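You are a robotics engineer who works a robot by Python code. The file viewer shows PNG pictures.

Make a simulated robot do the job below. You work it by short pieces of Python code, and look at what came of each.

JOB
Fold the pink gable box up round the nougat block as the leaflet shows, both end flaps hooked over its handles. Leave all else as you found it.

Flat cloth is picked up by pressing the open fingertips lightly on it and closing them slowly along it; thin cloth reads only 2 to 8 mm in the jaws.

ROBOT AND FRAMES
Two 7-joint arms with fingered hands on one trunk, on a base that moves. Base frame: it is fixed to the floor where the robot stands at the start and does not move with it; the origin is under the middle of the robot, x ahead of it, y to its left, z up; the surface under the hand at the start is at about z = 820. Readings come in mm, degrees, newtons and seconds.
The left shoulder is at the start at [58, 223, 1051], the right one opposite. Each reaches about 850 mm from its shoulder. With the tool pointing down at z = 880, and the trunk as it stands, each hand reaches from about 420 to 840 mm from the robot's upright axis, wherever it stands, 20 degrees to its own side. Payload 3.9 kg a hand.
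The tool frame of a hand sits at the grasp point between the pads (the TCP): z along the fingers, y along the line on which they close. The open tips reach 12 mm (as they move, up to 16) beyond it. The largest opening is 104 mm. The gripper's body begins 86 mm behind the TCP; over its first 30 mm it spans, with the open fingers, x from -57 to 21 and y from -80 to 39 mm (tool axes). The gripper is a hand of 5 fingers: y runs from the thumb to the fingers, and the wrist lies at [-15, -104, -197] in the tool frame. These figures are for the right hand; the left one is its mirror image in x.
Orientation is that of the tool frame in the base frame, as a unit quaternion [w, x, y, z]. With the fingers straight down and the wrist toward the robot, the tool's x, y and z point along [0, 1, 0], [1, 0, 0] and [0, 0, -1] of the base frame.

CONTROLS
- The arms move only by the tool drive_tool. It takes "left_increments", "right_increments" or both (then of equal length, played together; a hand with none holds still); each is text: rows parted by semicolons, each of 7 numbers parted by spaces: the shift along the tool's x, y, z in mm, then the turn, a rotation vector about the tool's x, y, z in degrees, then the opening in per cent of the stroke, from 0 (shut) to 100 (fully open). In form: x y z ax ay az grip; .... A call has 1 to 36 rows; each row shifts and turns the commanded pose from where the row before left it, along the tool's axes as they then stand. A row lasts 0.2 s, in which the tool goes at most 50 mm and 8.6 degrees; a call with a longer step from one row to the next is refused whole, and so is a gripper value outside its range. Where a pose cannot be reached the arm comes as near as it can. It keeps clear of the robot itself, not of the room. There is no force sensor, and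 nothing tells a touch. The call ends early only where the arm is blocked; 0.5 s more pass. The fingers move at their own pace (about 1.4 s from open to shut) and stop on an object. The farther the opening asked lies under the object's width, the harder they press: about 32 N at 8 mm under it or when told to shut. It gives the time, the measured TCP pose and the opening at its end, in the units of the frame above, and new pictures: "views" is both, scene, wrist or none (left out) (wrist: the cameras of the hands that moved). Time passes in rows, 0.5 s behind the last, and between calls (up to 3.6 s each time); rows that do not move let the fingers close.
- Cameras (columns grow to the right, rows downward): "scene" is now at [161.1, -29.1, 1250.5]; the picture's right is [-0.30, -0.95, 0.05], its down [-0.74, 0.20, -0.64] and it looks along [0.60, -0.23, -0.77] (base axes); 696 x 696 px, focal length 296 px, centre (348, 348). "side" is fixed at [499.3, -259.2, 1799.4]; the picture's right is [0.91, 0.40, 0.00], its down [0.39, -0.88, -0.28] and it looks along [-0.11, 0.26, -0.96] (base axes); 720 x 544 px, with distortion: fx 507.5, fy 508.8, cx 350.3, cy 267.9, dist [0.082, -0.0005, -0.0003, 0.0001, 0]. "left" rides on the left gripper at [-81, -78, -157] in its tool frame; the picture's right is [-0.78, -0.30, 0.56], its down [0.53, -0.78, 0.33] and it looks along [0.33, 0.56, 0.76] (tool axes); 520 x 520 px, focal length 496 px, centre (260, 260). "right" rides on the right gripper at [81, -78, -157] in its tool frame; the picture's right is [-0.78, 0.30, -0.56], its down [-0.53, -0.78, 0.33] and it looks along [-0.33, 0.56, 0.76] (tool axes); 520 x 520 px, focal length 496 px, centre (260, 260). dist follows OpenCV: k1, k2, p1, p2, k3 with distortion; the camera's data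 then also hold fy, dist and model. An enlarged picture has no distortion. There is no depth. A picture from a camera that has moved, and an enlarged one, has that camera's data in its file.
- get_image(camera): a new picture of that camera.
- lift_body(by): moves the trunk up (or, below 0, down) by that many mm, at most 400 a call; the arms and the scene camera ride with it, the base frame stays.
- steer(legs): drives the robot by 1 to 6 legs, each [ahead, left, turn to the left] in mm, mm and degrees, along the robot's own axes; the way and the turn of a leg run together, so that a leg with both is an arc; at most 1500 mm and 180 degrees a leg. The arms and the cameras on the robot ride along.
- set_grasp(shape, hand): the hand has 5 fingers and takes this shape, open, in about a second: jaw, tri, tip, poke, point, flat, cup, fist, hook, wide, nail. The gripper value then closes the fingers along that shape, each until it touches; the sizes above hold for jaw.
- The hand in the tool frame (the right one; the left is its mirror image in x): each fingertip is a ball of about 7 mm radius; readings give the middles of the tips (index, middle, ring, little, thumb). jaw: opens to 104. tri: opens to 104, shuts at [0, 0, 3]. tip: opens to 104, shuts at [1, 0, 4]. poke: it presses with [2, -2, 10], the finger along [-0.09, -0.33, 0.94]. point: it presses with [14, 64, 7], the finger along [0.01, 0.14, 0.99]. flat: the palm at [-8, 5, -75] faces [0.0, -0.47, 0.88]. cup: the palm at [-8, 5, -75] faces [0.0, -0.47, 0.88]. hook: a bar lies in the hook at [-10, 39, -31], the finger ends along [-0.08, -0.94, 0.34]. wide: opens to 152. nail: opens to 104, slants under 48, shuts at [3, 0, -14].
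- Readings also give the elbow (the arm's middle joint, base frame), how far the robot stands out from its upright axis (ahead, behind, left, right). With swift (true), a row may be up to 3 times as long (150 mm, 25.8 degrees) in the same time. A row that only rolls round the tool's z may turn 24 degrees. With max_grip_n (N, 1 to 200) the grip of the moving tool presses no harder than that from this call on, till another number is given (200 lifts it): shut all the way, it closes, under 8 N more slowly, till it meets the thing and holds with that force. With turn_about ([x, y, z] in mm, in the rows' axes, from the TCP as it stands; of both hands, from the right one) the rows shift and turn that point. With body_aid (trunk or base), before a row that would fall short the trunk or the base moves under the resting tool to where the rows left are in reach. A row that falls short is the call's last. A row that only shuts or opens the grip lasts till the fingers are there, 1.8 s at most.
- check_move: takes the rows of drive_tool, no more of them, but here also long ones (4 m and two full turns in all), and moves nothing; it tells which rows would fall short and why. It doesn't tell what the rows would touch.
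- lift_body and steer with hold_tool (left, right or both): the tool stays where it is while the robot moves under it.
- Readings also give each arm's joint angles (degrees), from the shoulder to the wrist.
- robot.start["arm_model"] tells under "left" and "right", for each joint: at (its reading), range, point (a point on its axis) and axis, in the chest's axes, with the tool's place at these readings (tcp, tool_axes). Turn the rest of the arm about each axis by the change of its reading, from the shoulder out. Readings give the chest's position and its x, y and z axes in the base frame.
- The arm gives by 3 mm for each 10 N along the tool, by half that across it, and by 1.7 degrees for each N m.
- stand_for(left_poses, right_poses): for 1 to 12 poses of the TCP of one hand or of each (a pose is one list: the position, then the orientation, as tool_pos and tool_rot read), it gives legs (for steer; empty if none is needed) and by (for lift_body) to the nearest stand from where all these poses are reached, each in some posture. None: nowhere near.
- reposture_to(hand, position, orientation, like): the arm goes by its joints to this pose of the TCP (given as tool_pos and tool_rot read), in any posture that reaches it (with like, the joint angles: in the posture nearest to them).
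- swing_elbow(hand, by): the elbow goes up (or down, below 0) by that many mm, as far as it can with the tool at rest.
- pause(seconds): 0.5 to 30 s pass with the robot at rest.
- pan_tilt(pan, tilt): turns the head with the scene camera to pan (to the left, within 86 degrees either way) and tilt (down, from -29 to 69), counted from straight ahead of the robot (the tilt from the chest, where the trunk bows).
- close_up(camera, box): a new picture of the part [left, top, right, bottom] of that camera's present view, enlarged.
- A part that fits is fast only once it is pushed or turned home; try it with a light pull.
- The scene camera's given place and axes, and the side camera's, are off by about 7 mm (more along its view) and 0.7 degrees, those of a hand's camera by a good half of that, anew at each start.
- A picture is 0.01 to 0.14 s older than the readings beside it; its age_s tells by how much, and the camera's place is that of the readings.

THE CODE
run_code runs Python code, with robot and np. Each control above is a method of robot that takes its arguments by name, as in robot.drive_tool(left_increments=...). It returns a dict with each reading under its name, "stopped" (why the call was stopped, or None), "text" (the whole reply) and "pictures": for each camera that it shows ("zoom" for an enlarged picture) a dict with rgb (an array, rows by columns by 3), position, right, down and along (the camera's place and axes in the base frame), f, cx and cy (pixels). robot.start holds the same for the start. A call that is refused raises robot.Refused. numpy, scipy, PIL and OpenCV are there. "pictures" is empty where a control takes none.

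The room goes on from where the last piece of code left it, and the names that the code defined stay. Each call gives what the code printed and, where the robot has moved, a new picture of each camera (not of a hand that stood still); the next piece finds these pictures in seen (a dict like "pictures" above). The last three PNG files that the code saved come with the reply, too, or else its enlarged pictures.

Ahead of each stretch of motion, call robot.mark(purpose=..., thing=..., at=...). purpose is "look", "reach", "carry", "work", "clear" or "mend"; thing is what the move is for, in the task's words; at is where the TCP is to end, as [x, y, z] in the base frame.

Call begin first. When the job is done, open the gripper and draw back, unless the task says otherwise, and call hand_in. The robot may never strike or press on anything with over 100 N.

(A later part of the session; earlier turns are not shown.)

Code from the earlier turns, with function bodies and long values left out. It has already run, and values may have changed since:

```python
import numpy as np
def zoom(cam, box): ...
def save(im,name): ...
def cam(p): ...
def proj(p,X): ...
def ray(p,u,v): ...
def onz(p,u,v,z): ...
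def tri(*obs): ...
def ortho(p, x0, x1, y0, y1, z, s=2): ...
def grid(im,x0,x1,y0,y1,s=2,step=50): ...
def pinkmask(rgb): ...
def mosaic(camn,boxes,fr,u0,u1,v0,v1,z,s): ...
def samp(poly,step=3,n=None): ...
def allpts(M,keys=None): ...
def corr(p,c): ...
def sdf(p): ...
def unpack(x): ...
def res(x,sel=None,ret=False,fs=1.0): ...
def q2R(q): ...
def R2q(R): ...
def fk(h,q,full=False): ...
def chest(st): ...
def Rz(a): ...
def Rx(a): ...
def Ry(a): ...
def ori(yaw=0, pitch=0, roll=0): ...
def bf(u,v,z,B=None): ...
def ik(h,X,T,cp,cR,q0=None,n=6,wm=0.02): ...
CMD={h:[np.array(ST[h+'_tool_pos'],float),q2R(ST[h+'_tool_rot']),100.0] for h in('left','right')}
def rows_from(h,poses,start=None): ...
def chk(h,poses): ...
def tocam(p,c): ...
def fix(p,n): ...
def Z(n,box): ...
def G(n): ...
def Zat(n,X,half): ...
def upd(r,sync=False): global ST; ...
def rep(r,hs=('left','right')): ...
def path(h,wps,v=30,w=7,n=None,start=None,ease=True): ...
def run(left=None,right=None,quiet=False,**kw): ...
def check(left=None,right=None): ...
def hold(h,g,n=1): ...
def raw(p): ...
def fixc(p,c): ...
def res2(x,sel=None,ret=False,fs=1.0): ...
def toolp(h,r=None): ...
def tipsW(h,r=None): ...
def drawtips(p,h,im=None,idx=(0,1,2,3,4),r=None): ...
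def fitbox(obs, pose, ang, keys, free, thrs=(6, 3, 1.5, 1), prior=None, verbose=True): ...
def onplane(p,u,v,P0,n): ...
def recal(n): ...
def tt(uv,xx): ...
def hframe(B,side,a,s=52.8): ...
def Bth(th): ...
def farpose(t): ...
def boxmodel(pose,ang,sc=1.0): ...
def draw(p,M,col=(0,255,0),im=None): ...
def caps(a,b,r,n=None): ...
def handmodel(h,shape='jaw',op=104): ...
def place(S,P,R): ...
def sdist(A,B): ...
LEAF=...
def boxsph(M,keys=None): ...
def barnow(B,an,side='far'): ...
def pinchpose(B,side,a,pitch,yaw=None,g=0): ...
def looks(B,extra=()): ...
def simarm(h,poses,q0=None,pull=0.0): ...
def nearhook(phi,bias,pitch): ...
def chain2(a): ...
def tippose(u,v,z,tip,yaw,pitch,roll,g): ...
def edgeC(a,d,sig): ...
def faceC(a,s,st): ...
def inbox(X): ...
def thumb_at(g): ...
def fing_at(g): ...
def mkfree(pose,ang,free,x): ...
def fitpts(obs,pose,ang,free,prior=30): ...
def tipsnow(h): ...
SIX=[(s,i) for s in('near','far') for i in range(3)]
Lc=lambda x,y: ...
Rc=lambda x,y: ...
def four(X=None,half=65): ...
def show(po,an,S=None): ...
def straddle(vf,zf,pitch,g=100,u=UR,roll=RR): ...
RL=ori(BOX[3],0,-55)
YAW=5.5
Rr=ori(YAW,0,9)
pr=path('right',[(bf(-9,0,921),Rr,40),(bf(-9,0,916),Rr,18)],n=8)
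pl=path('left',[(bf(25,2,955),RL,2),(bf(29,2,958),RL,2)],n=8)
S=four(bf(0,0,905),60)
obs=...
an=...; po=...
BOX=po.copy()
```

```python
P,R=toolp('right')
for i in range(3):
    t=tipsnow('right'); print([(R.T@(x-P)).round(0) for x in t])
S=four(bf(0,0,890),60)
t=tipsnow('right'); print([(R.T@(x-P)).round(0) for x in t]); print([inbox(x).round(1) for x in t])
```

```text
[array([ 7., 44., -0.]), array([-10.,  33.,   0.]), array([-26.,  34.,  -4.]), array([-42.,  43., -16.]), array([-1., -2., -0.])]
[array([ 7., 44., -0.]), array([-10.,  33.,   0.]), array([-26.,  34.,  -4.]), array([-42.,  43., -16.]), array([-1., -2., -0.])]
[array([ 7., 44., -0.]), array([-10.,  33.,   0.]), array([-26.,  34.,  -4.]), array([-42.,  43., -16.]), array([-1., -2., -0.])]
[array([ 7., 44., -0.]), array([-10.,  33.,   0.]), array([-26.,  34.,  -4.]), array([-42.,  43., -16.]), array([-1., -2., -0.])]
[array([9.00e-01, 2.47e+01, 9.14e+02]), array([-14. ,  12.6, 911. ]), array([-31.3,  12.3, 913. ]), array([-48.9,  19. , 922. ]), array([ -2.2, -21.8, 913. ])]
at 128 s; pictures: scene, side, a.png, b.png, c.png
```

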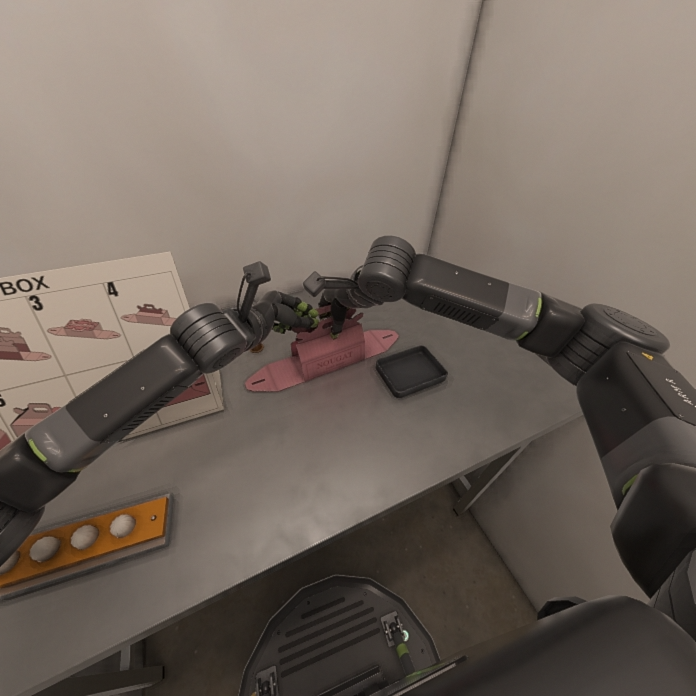

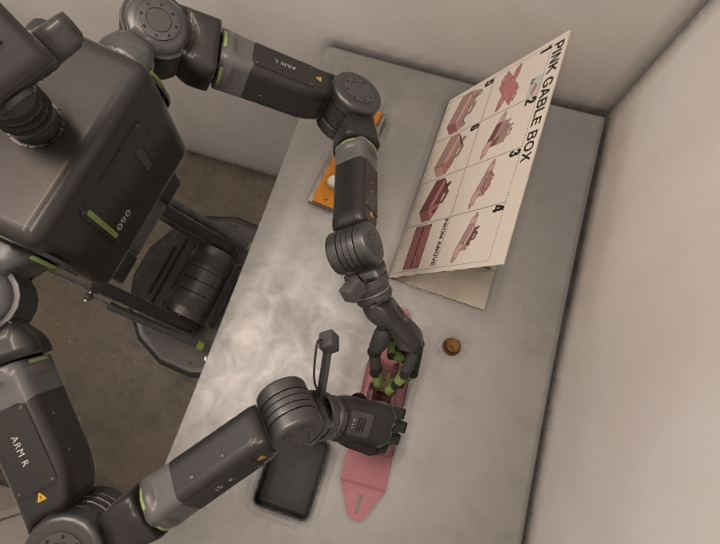

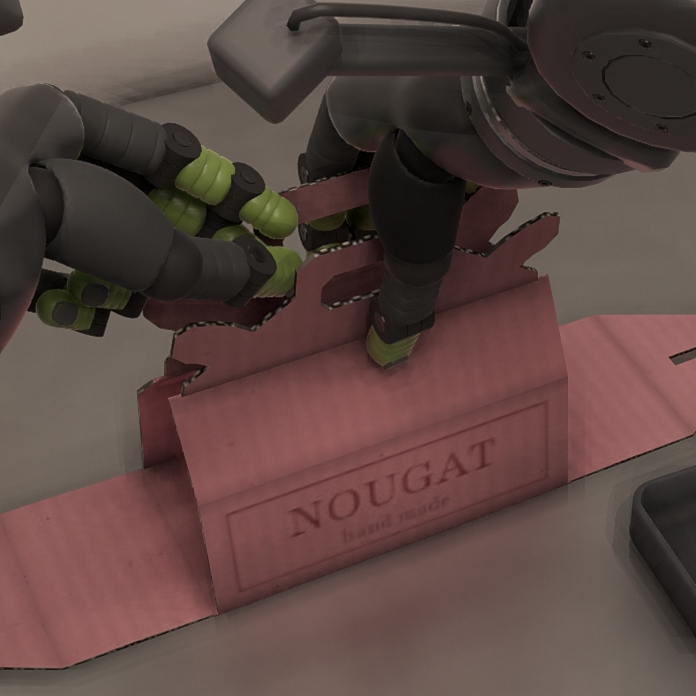

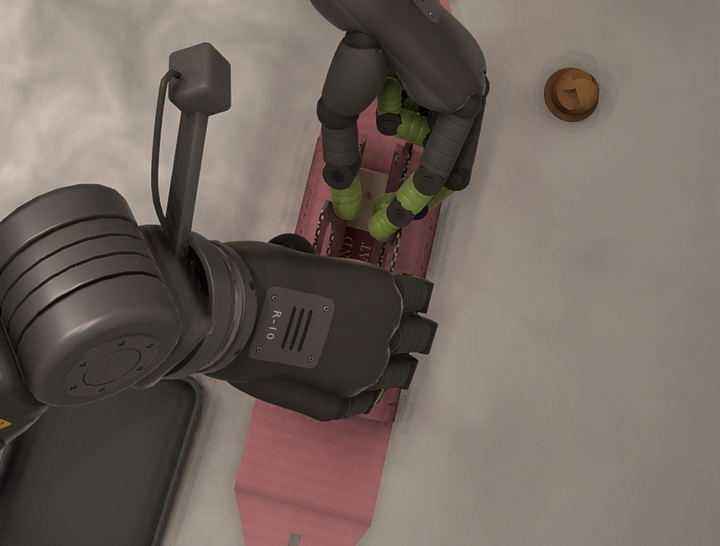

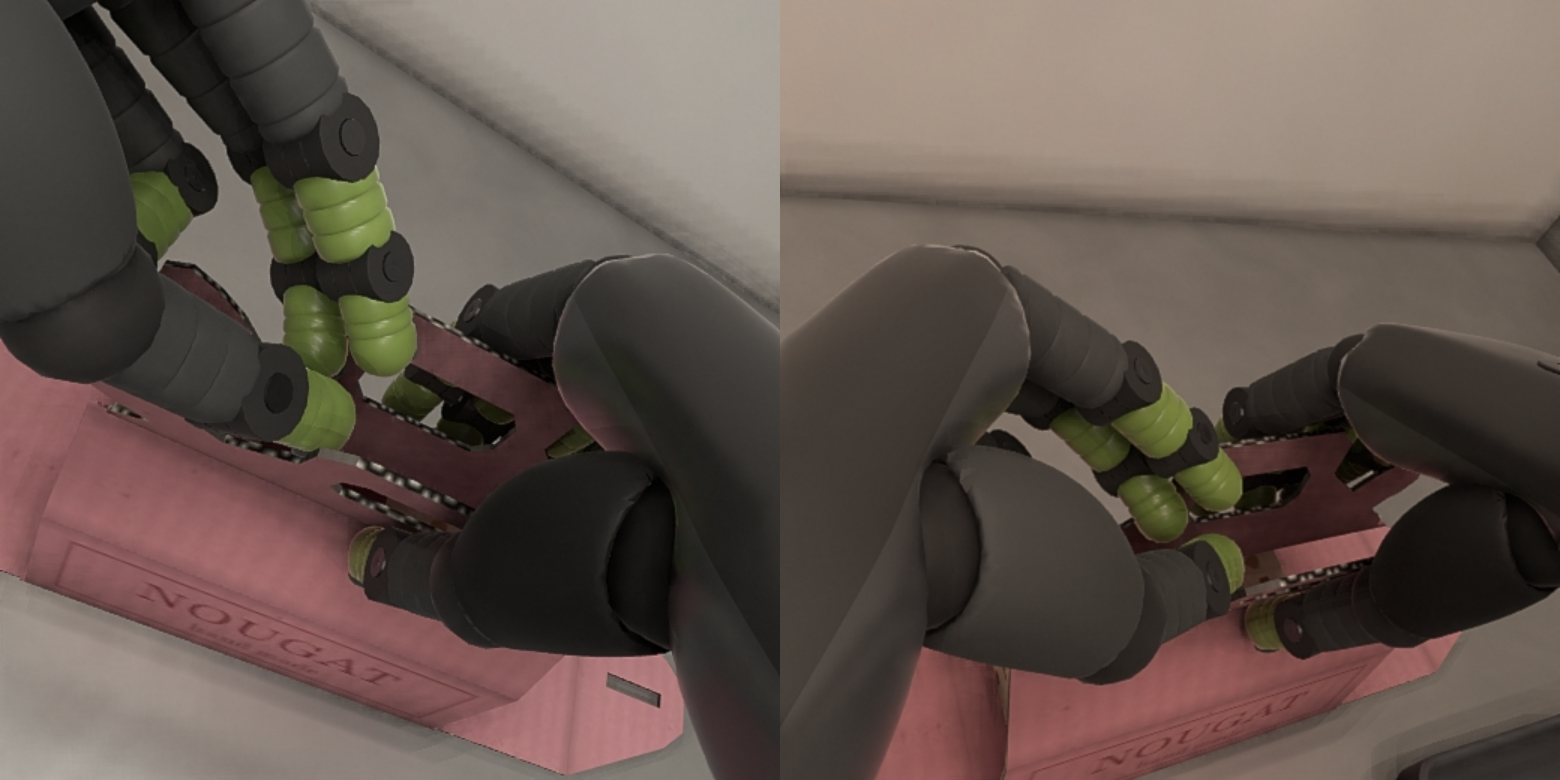

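```python
def hand2(h,shape='tri',op=104,off=0):
    S={}; y=op/2+7
    S['cam']=[(86,-86,-168,26)]+caps((86,-86,-168),(10,-75,-165),11)
    S['wrist']=[(-15,-104,-197,50)]+caps((-15,-104,-197),(-15,-50,-145),38)
    S['palm']=sum([caps((x,-40,-130),(x,18,-92),19) for x in (3,-18,-39)],[])
    yt=y-off; yf=y+off
    ip=(0,-np.interp(yt,[0,8.6,45,59,84],[13,19.7,50,57,71]),np.interp(yt,[0,8.6,45,59,84],[-15,-15.2,-18,-20,-33])); mcp=(0,-np.interp(yt,[0,8.6,45,84],[26,29,40,46]),-52)
    S['thenar']=[(3,-32,-78,18),(3,-28,-93,16)]+caps((3,-32,-72),mcp,13)
    S['thumb']=caps(mcp,ip,9.5); S['tpad']=caps(ip,(0,-yt,3),7.5)
    ext={'jaw':4,'wide':4,'tri':2,'tip':1,'nail':1}[shape]; F=[]
    for i,x in enumerate((8,-11,-29,-46)):
        if i<ext:
            pip=(x,np.interp(yf,[7,48,59,83],[23,46,50,60]),np.interp(yf,[7,48,59,83],[-32,-37,-39,-50])); F+=caps((x,22,-88),pip,10)+caps(pip,((6,-11,-28,-43)[i] if ext>2 else (9,-9)[i] if ext==2 else 1,yf,3 if i<3 else -15),8)
        else: F+=caps((x,22,-88),(x,25,-45),10)+caps((x,25,-45),(x*0.85,-7,-52),9)
    S['fing']=F
    S={k:np.array(v,float) for k,v in S.items()}
    if h=='left':
        for v in S.values(): v[:,0]*=-1
    return S
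LF=LEAF if isinstance(LEAF,dict) else {'leaf':LEAF}
def flap_ball(w,b,a,r=7.75):
    # ball centre (outward, z) on the outer face of the gable, a mm from its hinge
    W=np.radians(w); G_=np.radians(w+b)
    return np.array([76+59*np.cos(W)+a*np.cos(G_)+r*np.sin(G_),821.3+59*np.sin(W)+a*np.sin(G_)-r*np.cos(G_)])
SW=[(3,2,30,-18),(20,8,29,-17),(45,10,28,-16),(70,10,28,-16),(90,10,28,-16),(90,30,28,-16),(90,53,28,-16)]
CLOSED={'near':[90,90,-90],'far':[90,90,-90],'left':[0,0],'right':[0,0]}
def thumbpose(h,B,u,v,z,yaw,pitch,roll,g):
    R=ori(B[3]+yaw,pitch,roll); t=np.array([0,-(g*0.52+7.5),3]); return (bf(u,v,z,B)-R@t,R,g)
def evalL(B,yaw,pitch,roll,g,rr=5,verbose=False):
    Rr_=ori(B[3],0,rr); PR=place(hand2('right','wide',3,14),bf(-5,0,884.5,B)-Rr_@np.array([0,14,1]),Rr_)
    HL=hand2('left','tri',g*1.04); d1=d2=d3=d4=(1e9,); ps=[]
    for w,b,a,v in SW:
        u,z=flap_ball(w,b,a); z=max(z,829); ps.append(thumbpose('left',B,u,v,z,yaw,pitch,roll,g)); PL=place(HL,*ps[-1][:2])
        Mx=boxmodel(B,dict(CLOSED,left=[w,b]))
        d1=min(d1,sdist(PL,PR)); d2=min(d2,sdist(PL,LF)); d3=min(d3,sdist({k:x for k,x in PL.items() if k!='tpad'},boxsph(Mx))+((w,b),))
        d4=min(d4,(round(min((x[:,2]-x[:,3]).min() for k,x in PL.items() if k!='tpad')-820,1),))
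    return d1,d2,d3,d4,ps
for B in ([548,-222,821.3,11],[548,-262,821.3,14],[545,-245,821.3,22]):
    for yaw,pitch,roll,g in ((0,30,-35,70),(0,40,-35,70),(0,40,-45,70),(-15,40,-35,70),(0,50,-40,70)):
        d1,d2,d3,d4,ps=evalL(np.array(B),yaw,pitch,roll,g)
        cur=[tuple(CMD['left'])]; pp=path('left',ps); sa=simarm('left',pp)
        print(B,(yaw,pitch,roll),d1,d2,d3,d4,'elbow zmin',min(x[1][2] for x in sa),sa[len(sa)//2][1],sa[-1][0])
```

```text
[548, -222, 821.3, 11] (0, 30, -35) (-13.7, 'cam', 'cam') (-8.2, 'fing', 'leaf') (0.2, 'thumb', 'left_g', (20, 8)) (np.float64(12.4),) elbow zmin 908.0 [210. 279. 908.] [ 58.   9. -68.  99. -13. -81. 105.]
[548, -222, 821.3, 11] (0, 40, -35) (8.5, 'cam', 'cam') (-8.4, 'fing', 'leaf') (1.4, 'thumb', 'left_g', (20, 8)) (np.float64(10.1),) elbow zmin 891.0 [199. 268. 891.] [ 53.   6. -69.  98. -28. -84. 107.]
[548, -222, 821.3, 11] (0, 40, -45) (10.6, 'cam', 'cam') (-10.5, 'fing', 'leaf') (2.2, 'thumb', 'left_g', (20, 8)) (np.float64(8.6),) elbow zmin 870.0 [171. 266. 870.] [ 47.   7. -64.  99. -33. -78. 113.]
[548, -222, 821.3, 11] (-15, 40, -35) (11.3, 'cam', 'cam') (-8.0, 'fing', 'leaf') (1.3, 'thumb', 'left_g', (20, 8)) (np.float64(10.1),) elbow zmin 898.0 [190. 290. 898.] [ 53.  13. -65. 101. -19. -66. 101.]
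[548, -222, 821.3, 11] (0, 50, -40) (30.6, 'cam', 'cam') (-6.6, 'fing', 'leaf') (2.5, 'thumb', 'left_g', (20, 8)) (np.float64(7.0),) elbow zmin 865.0 [177. 250. 866.] [ 47.   3. -67.  95. -45. -84. 113.]
[548, -262, 821.3, 14] (0, 30, -35) (-13.7, 'cam', 'cam') (18.2, 'fing', 'leaf') (0.2, 'thumb', 'left_g', (20, 8)) (np.float64(12.4),) elbow zmin 904.0 [233. 232. 906.] [ 59.   1. -70.  92. -16. -85. 108.]
[548, -262, 821.3, 14] (0, 40, -35) (8.5, 'cam', 'cam') (23.8, 'fing', 'leaf') (1.4, 'thumb', 'left_g', (20, 8)) (np.float64(10.1),) elbow zmin 886.0 [217. 220. 886.] [ 55.  -2. -71.  90. -30. -89. 110.]
[548, -262, 821.3, 14] (0, 40, -45) (10.6, 'cam', 'cam') (15.6, 'fing', 'leaf') (2.2, 'thumb', 'left_g', (20, 8)) (np.float64(8.6),) elbow zmin 866.0 [189. 229. 866.] [ 49.  -1. -67.  92. -36. -83. 116.]
[548, -262, 821.3, 14] (-15, 40, -35) (11.3, 'cam', 'cam') (17.4, 'fing', 'leaf') (1.3, 'thumb', 'left_g', (20, 8)) (np.float64(10.1),) elbow zmin 891.0 [209. 252. 892.] [ 54.   5. -68.  96. -23. -72. 104.]
[548, -262, 821.3, 14] (0, 50, -40) (30.6, 'cam', 'cam') (25.3, 'fing', 'leaf') (2.5, 'thumb', 'left_g', (20, 8)) (np.float64(7.0),) elbow zmin 863.0 [196. 221. 869.] [ 49.  -5. -71.  87. -46. -90. 116.]
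[545, -245, 821.3, 22] (0, 30, -35) (-13.7, 'cam', 'cam') (22.8, 'fing', 'leaf') (0.2, 'thumb', 'left_g', (20, 8)) (np.float64(12.4),) elbow zmin 895.0 [222. 233. 895.] [ 58.  -0. -71.  93. -19. -95. 110.]
[545, -245, 821.3, 22] (0, 40, -35) (8.5, 'cam', 'cam') (34.9, 'fing', 'leaf') (1.4, 'thumb', 'left_g', (20, 8)) (np.float64(10.1),) elbow zmin 883.0 [215. 215. 883.] [ 55.  -4. -73.  90. -32. -99. 111.]
[545, -245, 821.3, 22] (0, 40, -45) (10.6, 'cam', 'cam') (27.0, 'fing', 'leaf') (2.2, 'thumb', 'left_g', (20, 8)) (np.float64(8.6),) elbow zmin 861.0 [186. 218. 861.] [ 49.  -3. -69.  92. -39. -93. 118.]
[545, -245, 821.3, 22] (-15, 40, -35) (11.3, 'cam', 'cam') (21.4, 'fing', 'leaf') (1.3, 'thumb', 'left_g', (20, 8)) (np.float64(10.1),) elbow zmin 883.0 [199. 252. 883.] [ 54.   4. -70.  97. -27. -83. 107.]
[545, -245, 821.3, 22] (0, 50, -40) (30.6, 'cam', 'cam') (37.5, 'fing', 'leaf') (2.5, 'thumb', 'left_g', (20, 8)) (np.float64(7.0),) elbow zmin 861.0 [196. 208. 865.] [  50.   -7.  -73.   86.  -48. -100.  117.]
at 128 s; pictures: none, as the robot has not moved
```

```python
ps_=G('side')
print('holder',[onz(ps_,u,v,835).round() for u,v in((308,202),(338,215),(384,115),(360,108))]); print('ball',onz(ps_,333,182,860).round())
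def evalL2(B,oris,g,rr=5,q0=None):
    Rr_=ori(B[3],0,rr); PR=place(hand2('right','wide',3,14),bf(-5,0,884.5,B)-Rr_@np.array([0,14,1]),Rr_)
    HL=hand2('left','tri',g*1.04); d1=d2=d3=d4=(1e9,); ps=[]
    for (w,b,a,v),o in zip(SW,oris):
        u,z=flap_ball(w,b,a); z=max(z,829); ps.append(thumbpose('left',B,u,v,z,*o,g)); PL=place(HL,*ps[-1][:2])
        Mx=boxmodel(B,dict(CLOSED,left=[w,b]))
        d1=min(d1,sdist(PL,PR)+((w,b),)); d2=min(d2,sdist(PL,LF)); d3=min(d3,sdist({k:x for k,x in PL.items() if k not in('tpad','thumb')},boxsph(Mx))+((w,b),))
        d4=min(d4,(round(float(min((x[:,2]-x[:,3]).min() for k,x in PL.items() if k!='tpad')-820),1),))
    pp=path('left',ps); sa=simarm('left',pp,q0)
    print(d1,d2,d3,d4); print('   elbow',sa[len(sa)//2][1],sa[-1][1],'zmin',min(x[1][2] for x in sa),sa[len(sa)//2][0],sa[-1][0])
    return ps
t_=np.array([0,0.05,0.3,0.6,0.85,1,1])
for B in ([550,-255,821.3,14],):
  for o0,o1 in (((0,35,-20),(0,15,-55)),((0,35,-20),(0,20,-50)),((0,30,-20),(0,10,-55)),((-15,35,-20),(-15,15,-50)),((-15,35,-15),(-25,15,-45)),((0,35,-15),(0,42,-30))):
    print(B,o0,o1); evalL2(np.array(B),[np.array(o0)+(np.array(o1)-o0)*t for t in t_],70)
```

```text
holder [array([256.,  90., 835.]), array([323.,  89., 835.]), array([321., 338., 835.]), array([267., 333., 835.])]
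ball [290. 141. 860.]
[550, -255, 821.3, 14] (0, 35, -20) (0, 15, -55)
(17.4, 'cam', 'cam', (90, 53)) (29.1, 'fing', 'leaf') (23.1, 'thenar', 'left_g', (45, 10)) (13.0,)
   elbow [260. 215. 931.] [258. 190. 921.] zmin 921.0 [ 57.  17. -79. 104. -18. -91. 105.] [ 55.  12. -64.  96.  -4. -62. 119.]
[550, -255, 821.3, 14] (0, 35, -20) (0, 20, -50)
(-0.8, 'cam', 'cam', (90, 53)) (29.1, 'fing', 'leaf') (23.5, 'thenar', 'left_g', (45, 10)) (13.0,)
   elbow [255. 224. 929.] [264. 177. 926.] zmin 926.0 [ 56.  18. -79. 105. -17. -88. 106.] [ 56.  10. -67.  97.  -8. -70. 118.]
[550, -255, 821.3, 14] (0, 30, -20) (0, 10, -55)
(24.2, 'cam', 'cam', (45, 10)) (27.4, 'fing', 'leaf') (21.1, 'thenar', 'left_g', (45, 10)) (14.2,)
   elbow [263. 221. 938.] [262. 197. 928.] zmin 928.0 [ 59.  18. -79. 104. -12. -89. 104.] [ 56.  13. -64.  95.   3. -58. 115.]
[550, -255, 821.3, 14] (-15, 35, -20) (-15, 15, -50)
(25.7, 'cam', 'cam', (90, 53)) (29.4, 'fing', 'leaf') (20.6, 'thenar', 'left_g', (45, 10)) (13.0,)
   elbow [250. 252. 936.] [273. 207. 946.] zmin 930.0 [ 57.  23. -76. 107. -13. -73.  98.] [ 60.  15. -65.  92.  14. -49. 101.]
[550, -255, 821.3, 14] (-15, 35, -15) (-25, 15, -45)
(26.1, 'cam', 'cam', (90, 53)) (36.9, 'fing', 'leaf') (19.8, 'thenar', 'left_g', (45, 10)) (13.4,)
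   elbow [255. 246. 940.] [289. 213. 976.] zmin 940.0 [ 58.  22. -80. 106. -14. -75.  96.] [ 66.  16. -69.  87.  29. -42.  88.]
[550, -255, 821.3, 14] (0, 35, -15) (0, 42, -30)
(10.7, 'cam', 'cam', (70, 10)) (34.6, 'fing', 'leaf') (24.7, 'thenar', 'left_g', (45, 10)) (13.4,)
   elbow [266. 217. 940.] [284. 117. 953.] zmin 940.0 [ 59.  17. -81. 104. -14. -90. 103.] [ 63.  -1. -79.  90. -23. -94. 112.]
at 128 s; pictures: none, as the robot has not moved
```

```python
obs=[(S[0],'near_w1',0,(219,615)),(S[0],'near_w1',1,(198,504)),(S[0],'near_r1',1,(168,399)),(S[0],'near_w2',0,(568,482)),(S[0],'near_w2',1,(568,374)),(S[0],'near_r2',1,(549,275)),
(S[0],'near_h',10,(255,328)),(S[0],'far_w1',0,(143,469)),(S[0],'far_w1',1,(137,392)),(S[0],'near_h',21,(560,214)),(S[0],'near_h',6,(173,338)),
(S[2],'near_w1',0,Rc(22,581)),(S[2],'near_w2',0,Rc(435,730)),(S[2],'near_r1',1,Rc(87,401)),(S[2],'near_h',13,Rc(362,458)),(S[2],'right_w2',1,Rc(564,774)),(S[2],'far_hole',7,Rc(472,447)),(S[2],'far_h',7,Rc(190,266)),(S[3],'far_h',17,Lc(1352,490)),(S[1],'far_w2',1,(394,422)),(S[1],'right_w2',1,(234,490)),(S[1],'right_w1',1,(370,525))]
po,an=fitpts(obs,BOX,{'near':[100,22,-50],'far':[92,50,-50],'left':[0,0],'right':[0,0]},['x','y','th']+SIX)
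po[2]=821.3; BOX=po.copy(); M=show(po,an,S)
print([inbox(t).round(1) for t in tipsnow('right')]); print(inbox(CMD['right'][0]),inbox(CMD['left'][0]))
```

```text
resid [0.8 1.1 0.3 1.2 0.8 1.5 0.6 0.7 4.5 1.2 1.3 1.8 1.4 0.8 1.5 0.6 0.6 1.2
 1.7 3.8 0.7 0.4]
[ 545.6 -221.6  821.3    9.9] {'near': array([ 94.,  27., -47.]), 'far': array([ 98.,  38., -49.]), 'left': array([0., 0.]), 'right': array([0., 0.])}
near shoulder [ 75.  -37.1 876.5] base [ 75.  -15.9 911. ] hole [ 15.7 -22.6 935.5] [ 15.7 -28.  955.1] top [ 23.6 -31.8 968.7] ear [ 66.3 -26.8 950.7]
far shoulder [ 75.   33.6 876.2] base [ 75.    4.6 904.4] hole [ 15.7   6.  929.8] [ 15.7   7.1 950.1] top [ 23.6   7.8 964.2] ear [ 66.3   6.8 945.6]
[array([2.00e-01, 2.58e+01, 9.14e+02]), array([-15.,  14., 911.]), array([-32.3,  14. , 913. ]), array([-49.8,  21.1, 922. ]), array([ -3.9, -20.6, 913. ])]
[ -5.68498669 -16.09159558 916.        ] [ 31.57757619  -8.37788001 958.        ]
at 128 s; pictures: scene, side, a.png, b.png, c.png
```

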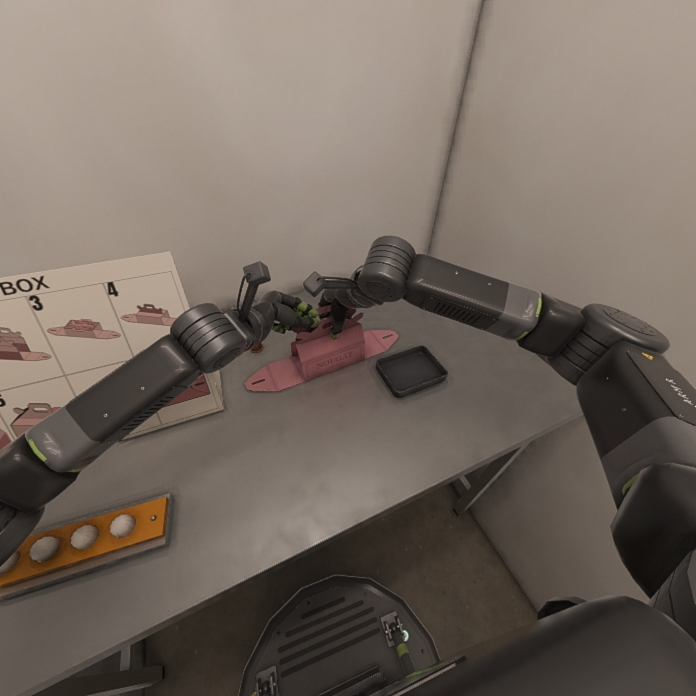

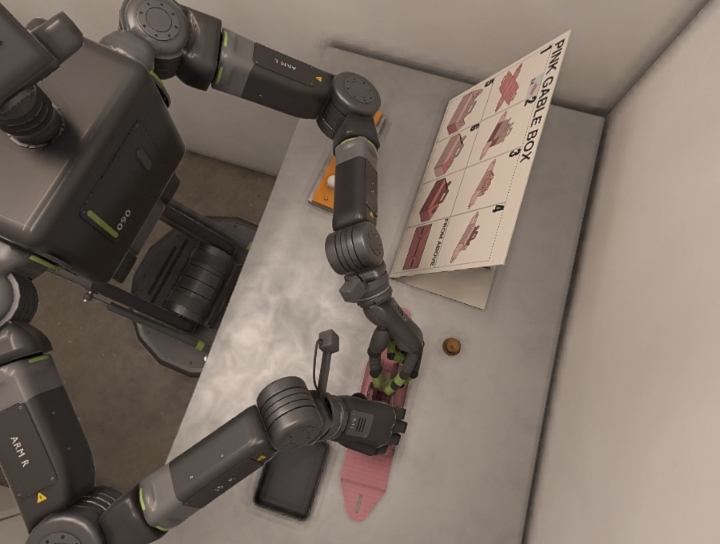

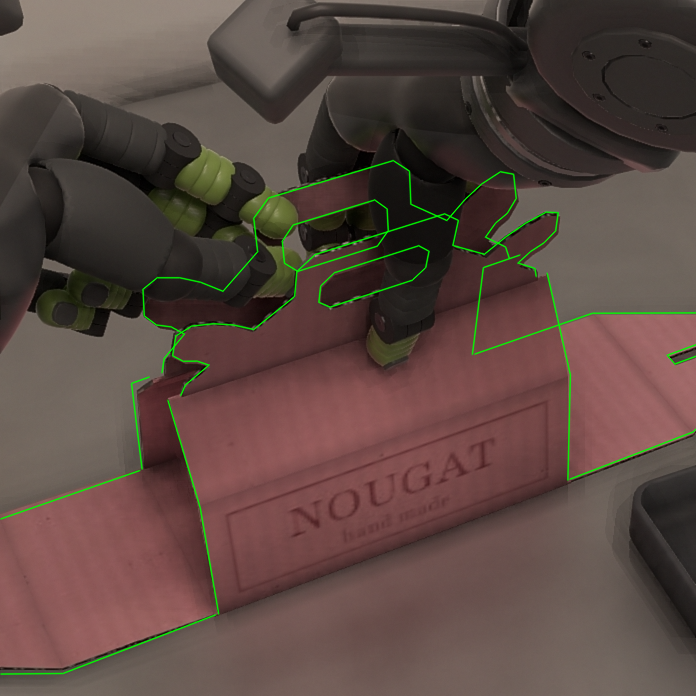

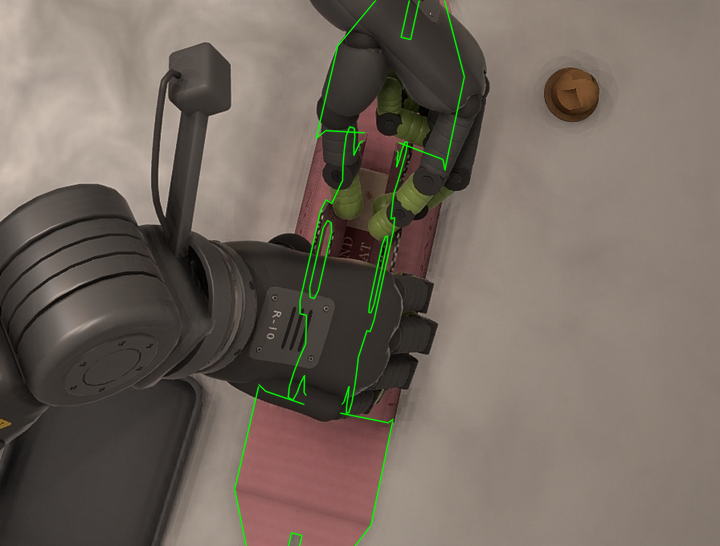

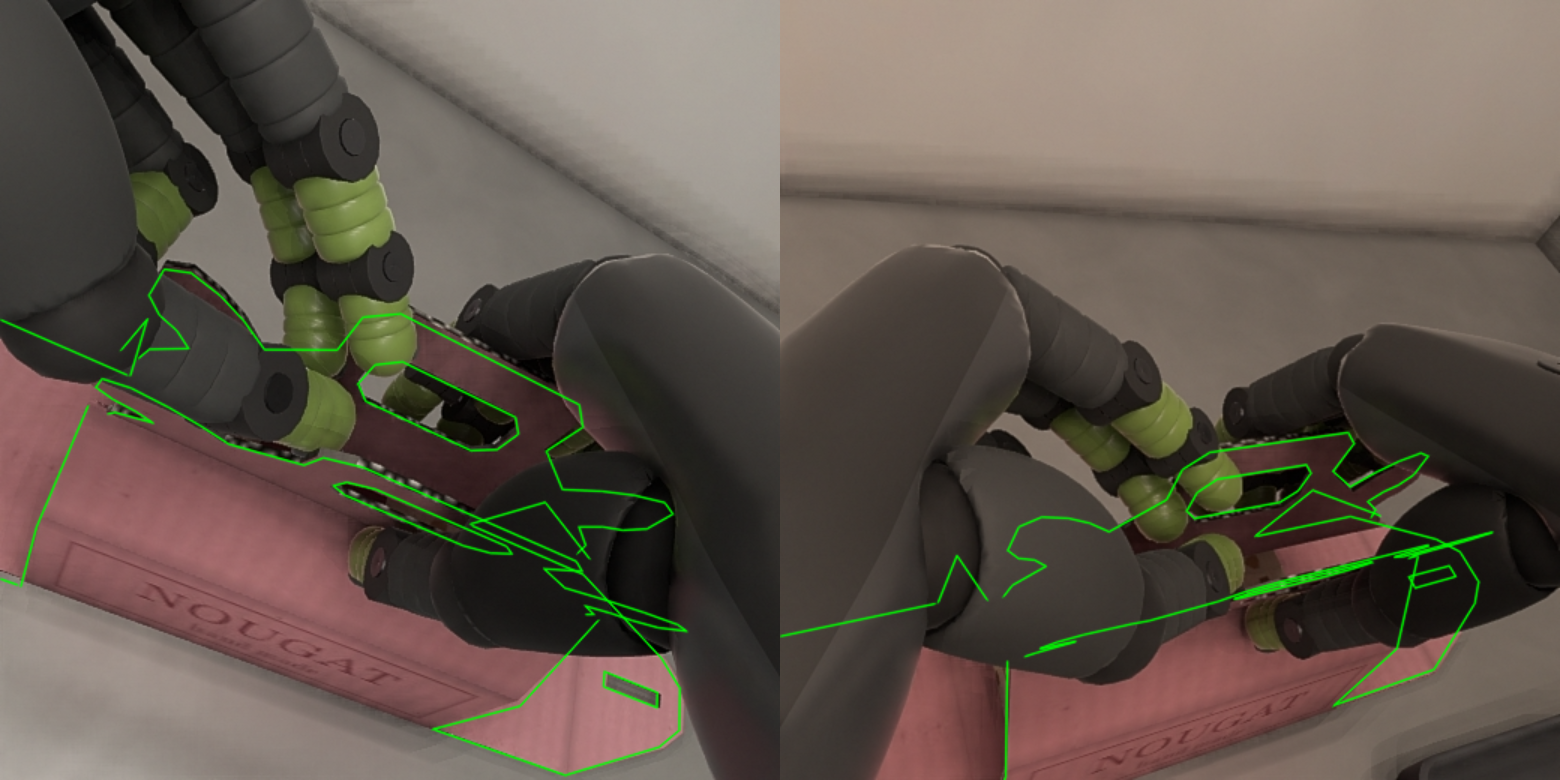

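```python
robot.mark(purpose='work',thing='roofs and handles of the pink gable box',at=bf(-5,-12,890).round().tolist())
pl=path('left',[(bf(55,-9,975),ori(6,0,-54),8,14),(bf(100,-14,972),ori(0,8,-42),30)],v=20,n=9)
pr=[tuple(CMD['right'])]*2+path('right',[(bf(-5,-13,903),ori(9,0,5),18),(bf(-5,-12,890),ori(9.9,0,3),18)],n=7)
for k in range(0,9,2):
    PL=place(hand2('left','tri',pl[k][2]),*pl[k][:2]); print(sdist(PL,place(hand2('right','wide',20,15),*pr[k][:2])),sdist(PL,LF))
r=run(left=pl,right=pr)
print([inbox(t).round(1) for t in tipsnow('right')]); print(r['left_elbow'])
S=four(bf(0,0,875),60)
```

```text
(19.7, 'fing', 'fing') (90.4, 'palm', 'leaf')
(29.6, 'fing', 'fing') (83.1, 'palm', 'leaf')
(41.0, 'fing', 'fing') (72.6, 'palm', 'leaf')
(54.8, 'fing', 'palm') (62.9, 'palm', 'leaf')
(57.2, 'thenar', 'cam') (56.8, 'palm', 'leaf')
t 129.8 stopped None
left [ 514.  -125.2  966.3] err [-0.6  0.3 -5.7] [-0.1  0.4  0.2] open 29.8 tri q [71.5, 28.7, -67.0, 108.2, 36.0, -61.2, 95.7]
   tips [[-9.2, 21.9, 3.4], [9.7, 23.5, 3.8], [24.4, -7.5, -54.5], [36.1, -9.8, -62.0], [0.0, -24.2, 3.0]]
right [ 537.2 -225.8  900.1] err [ 2.5  2.8 10.1] [ 0.  -1.1 -0. ] open 27.9 wide q [77.2, 41.4, -71.2, 101.4, 51.8, -71.6, 50.4]
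   tips [[5.4, 41.1, 4.0], [-10.9, 32.2, 2.9], [-26.9, 33.3, 0.0], [-42.7, 40.5, -11.7], [0.0, -2.1, 3.5]]
[array([  3.6,  29.4, 887. ]), array([-14.1,  20.2, 887. ]), array([-29.5,  21.6, 890. ]), array([-46. ,  28.9, 901. ]), array([ -3.1, -13.4, 888. ])]
[280.2, 279.3, 1010.0]
at 130 s; pictures: scene, right, left, side, a.png, b.png, c.png
```

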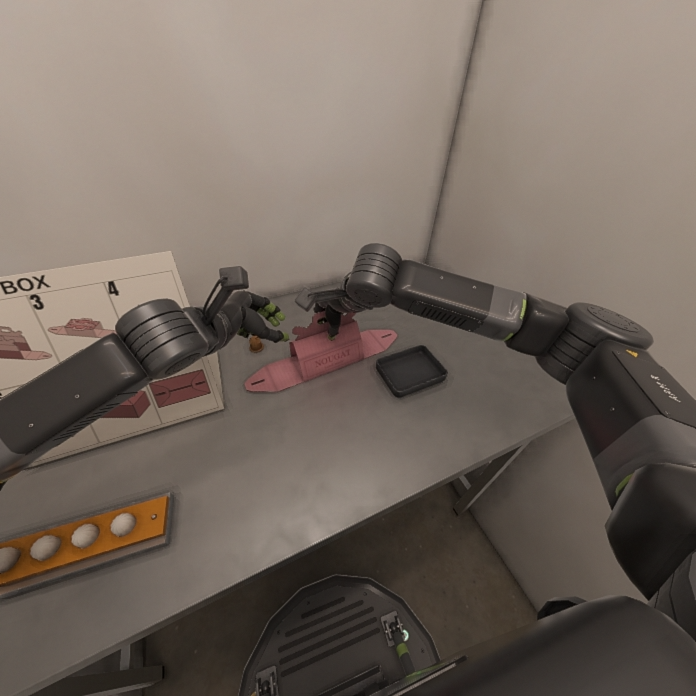

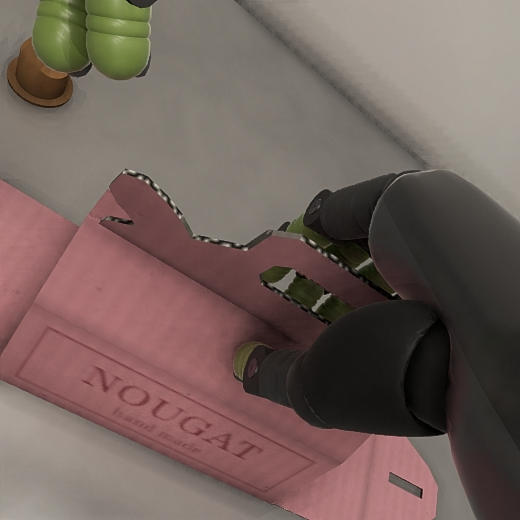

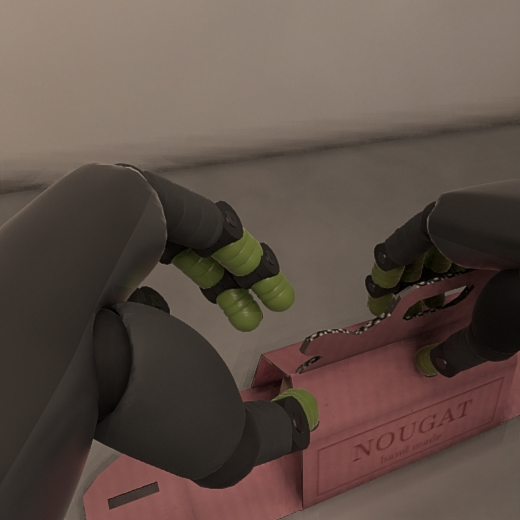

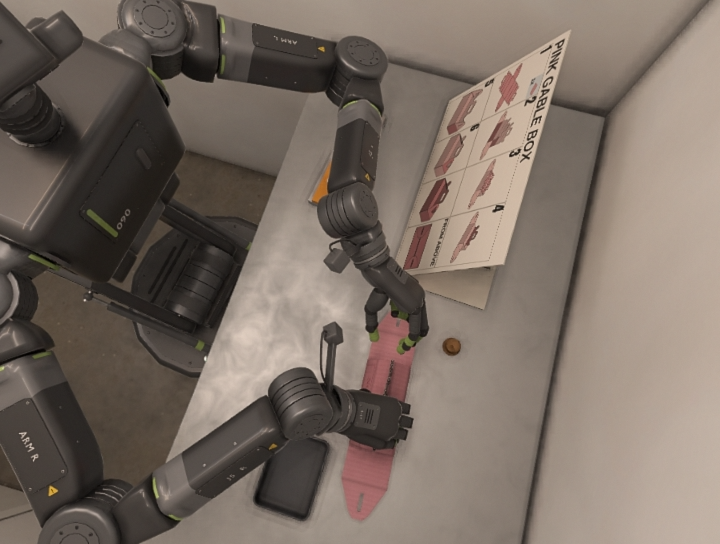

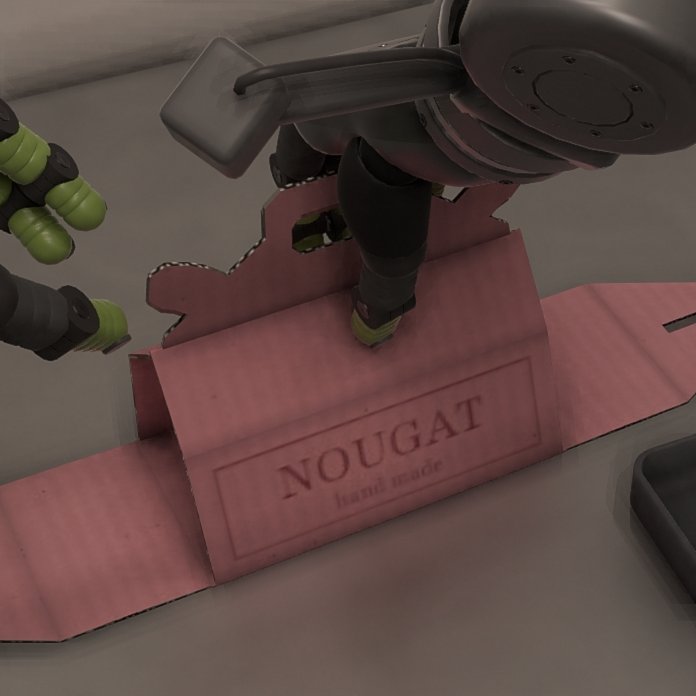

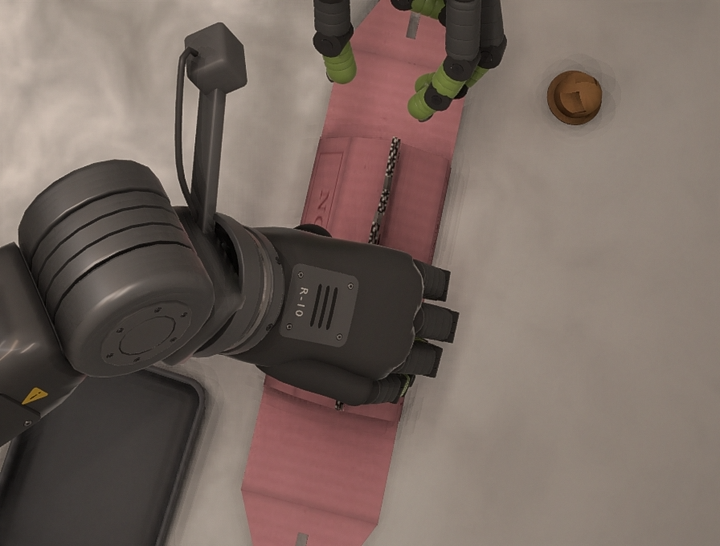

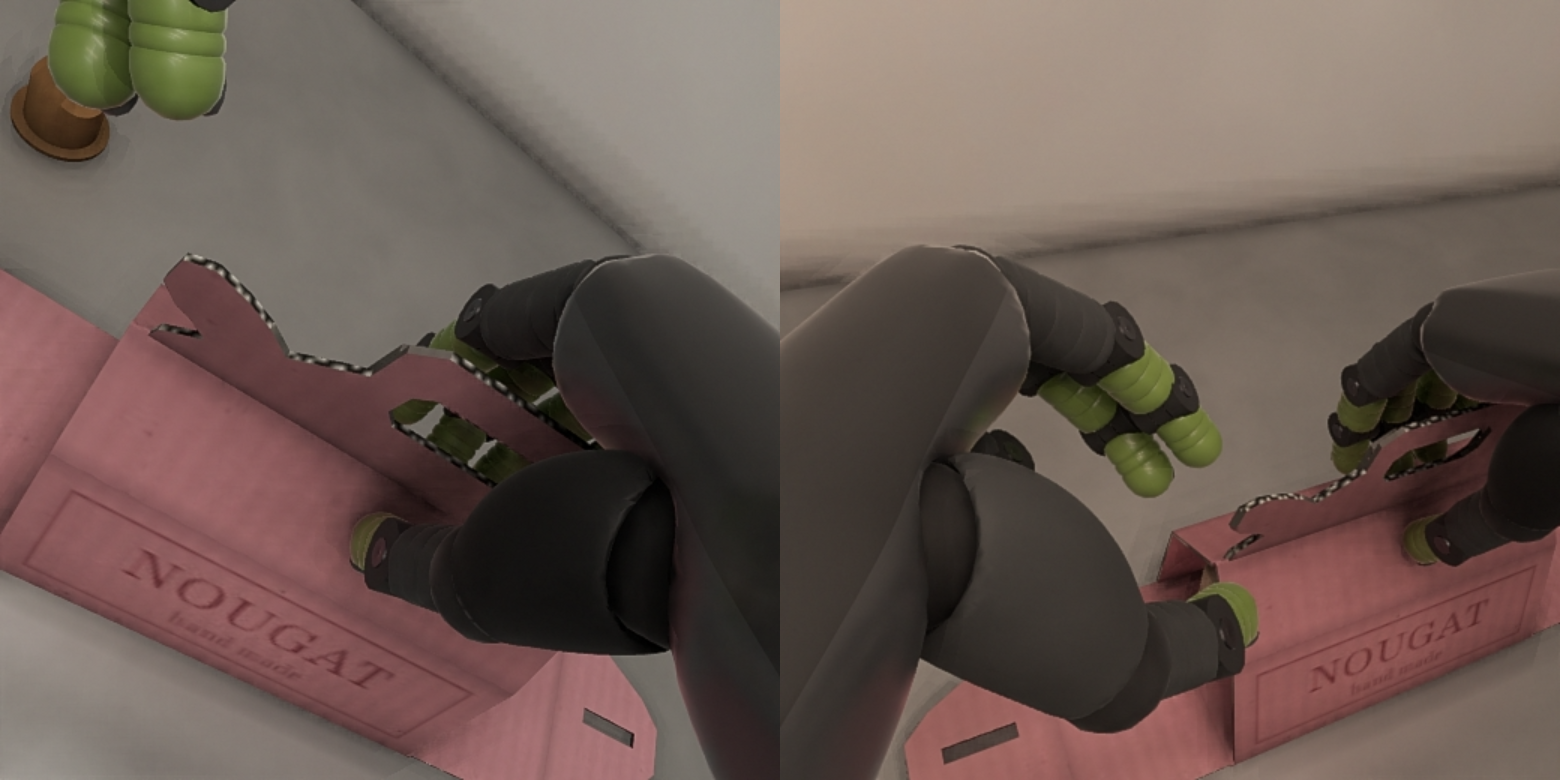

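```python
obs=[(S[0],'near_w1',0,(214,586)),(S[0],'near_w1',1,(184,457)),(S[0],'near_r1',1,(150,350)),(S[0],'near_w2',0,(563,452)),(S[0],'near_w2',1,(548,331)),(S[0],'near_r2',1,(521,229)),
(S[0],'near_h',10,(229,275)),(S[0],'far_w1',0,(141,441)),(S[0],'far_w1',1,(129,354)),(S[0],'near_h',6,(148,277)),
(S[2],'near_r1',1,Rc(132,324)),(S[2],'near_w1',1,Rc(52,455)),(S[2],'near_h',10,Rc(290,355)),(S[2],'near_h',13,Rc(440,357)),(S[2],'near_w2',0,Rc(415,757)),(S[3],'near_r1',1,Lc(1213,562)),(S[3],'near_w1',0,Lc(1235,767)),(S[3],'far_w1',1,Lc(1170,533)),(S[1],'right_w2',1,(241,490)),(S[1],'right_w1',1,(378,525)),(S[2],'far_h',10,Rc(292,352)),(S[1],'far_h',6,(398,138)),(S[1],'near_h',6,(395,138))]
po,an=fitpts(obs,BOX,{'near':[105,22,-40],'far':[100,38,-50],'left':[0,0],'right':[0,0]},['x','y','th']+SIX)
BOX=po.copy(); M=show(po,an,S)
def tipsreal(h):
    t=tipsnow(h); P,R=toolp(h); return (t-CMD[h][0])@CMD[h][1]@R.T+P
print([inbox(t).round(1) for t in tipsreal('right')]); print([inbox(t).round(1) for t in tipsW('right')])
P,R=toolp('right'); print('cam now',robot.get_image(camera='right')['pictures']['right']['position'],'from last reading',P+R@np.array([81,-78,-157]))
```

```text
resid [1.3 0.3 0.9 1.8 1.9 2.  1.2 1.4 0.6 0.6 0.8 1.9 1.1 2.6 3.2 0.9 1.1 0.5
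 0.4 0.8 0.8 0.5 0.2]
[ 545.7 -219.9  821.3   10.4] {'near': array([108.,  25., -51.]), 'far': array([ 98.,  39., -41.]), 'left': array([0., 0.]), 'right': array([0., 0.])}
near shoulder [ 75.  -24.2 874. ] base [ 75.    3.4 903.7] hole [ 1.570e+01 -1.000e-01  9.289e+02] [ 15.7  -2.8 949. ] top [ 23.6  -4.7 963. ] ear [ 66.3  -2.2 944.5]
far shoulder [ 75.   33.5 876.1] base [ 75.    3.8 903.7] hole [ 15.7   1.3 928.9] [ 1.570e+01 -8.000e-01  9.491e+02] top [ 23.6  -2.2 963.2] ear [ 6.630e+01 -3.000e-01  9.447e+02]
[array([  4. ,  32.1, 897.8]), array([-13.6,  22.8, 897.7]), array([-29.1,  23.9, 900.8]), array([-45.6,  30.8, 912. ]), array([ -2.4, -10.8, 898.1])]
[array([  1. ,  31.8, 897.1]), array([-15.3,  22.7, 897.3]), array([-31.4,  23.6, 899.4]), array([-47.9,  30.5, 910.4]), array([ -4.1, -11.5, 896.6])]
cam now [ 445.3 -167.4 1060.6] from last reading [ 444.89573692 -167.64493062 1059.44839479]
at 130 s; pictures: scene, side, a.png, b.png, c.png
```

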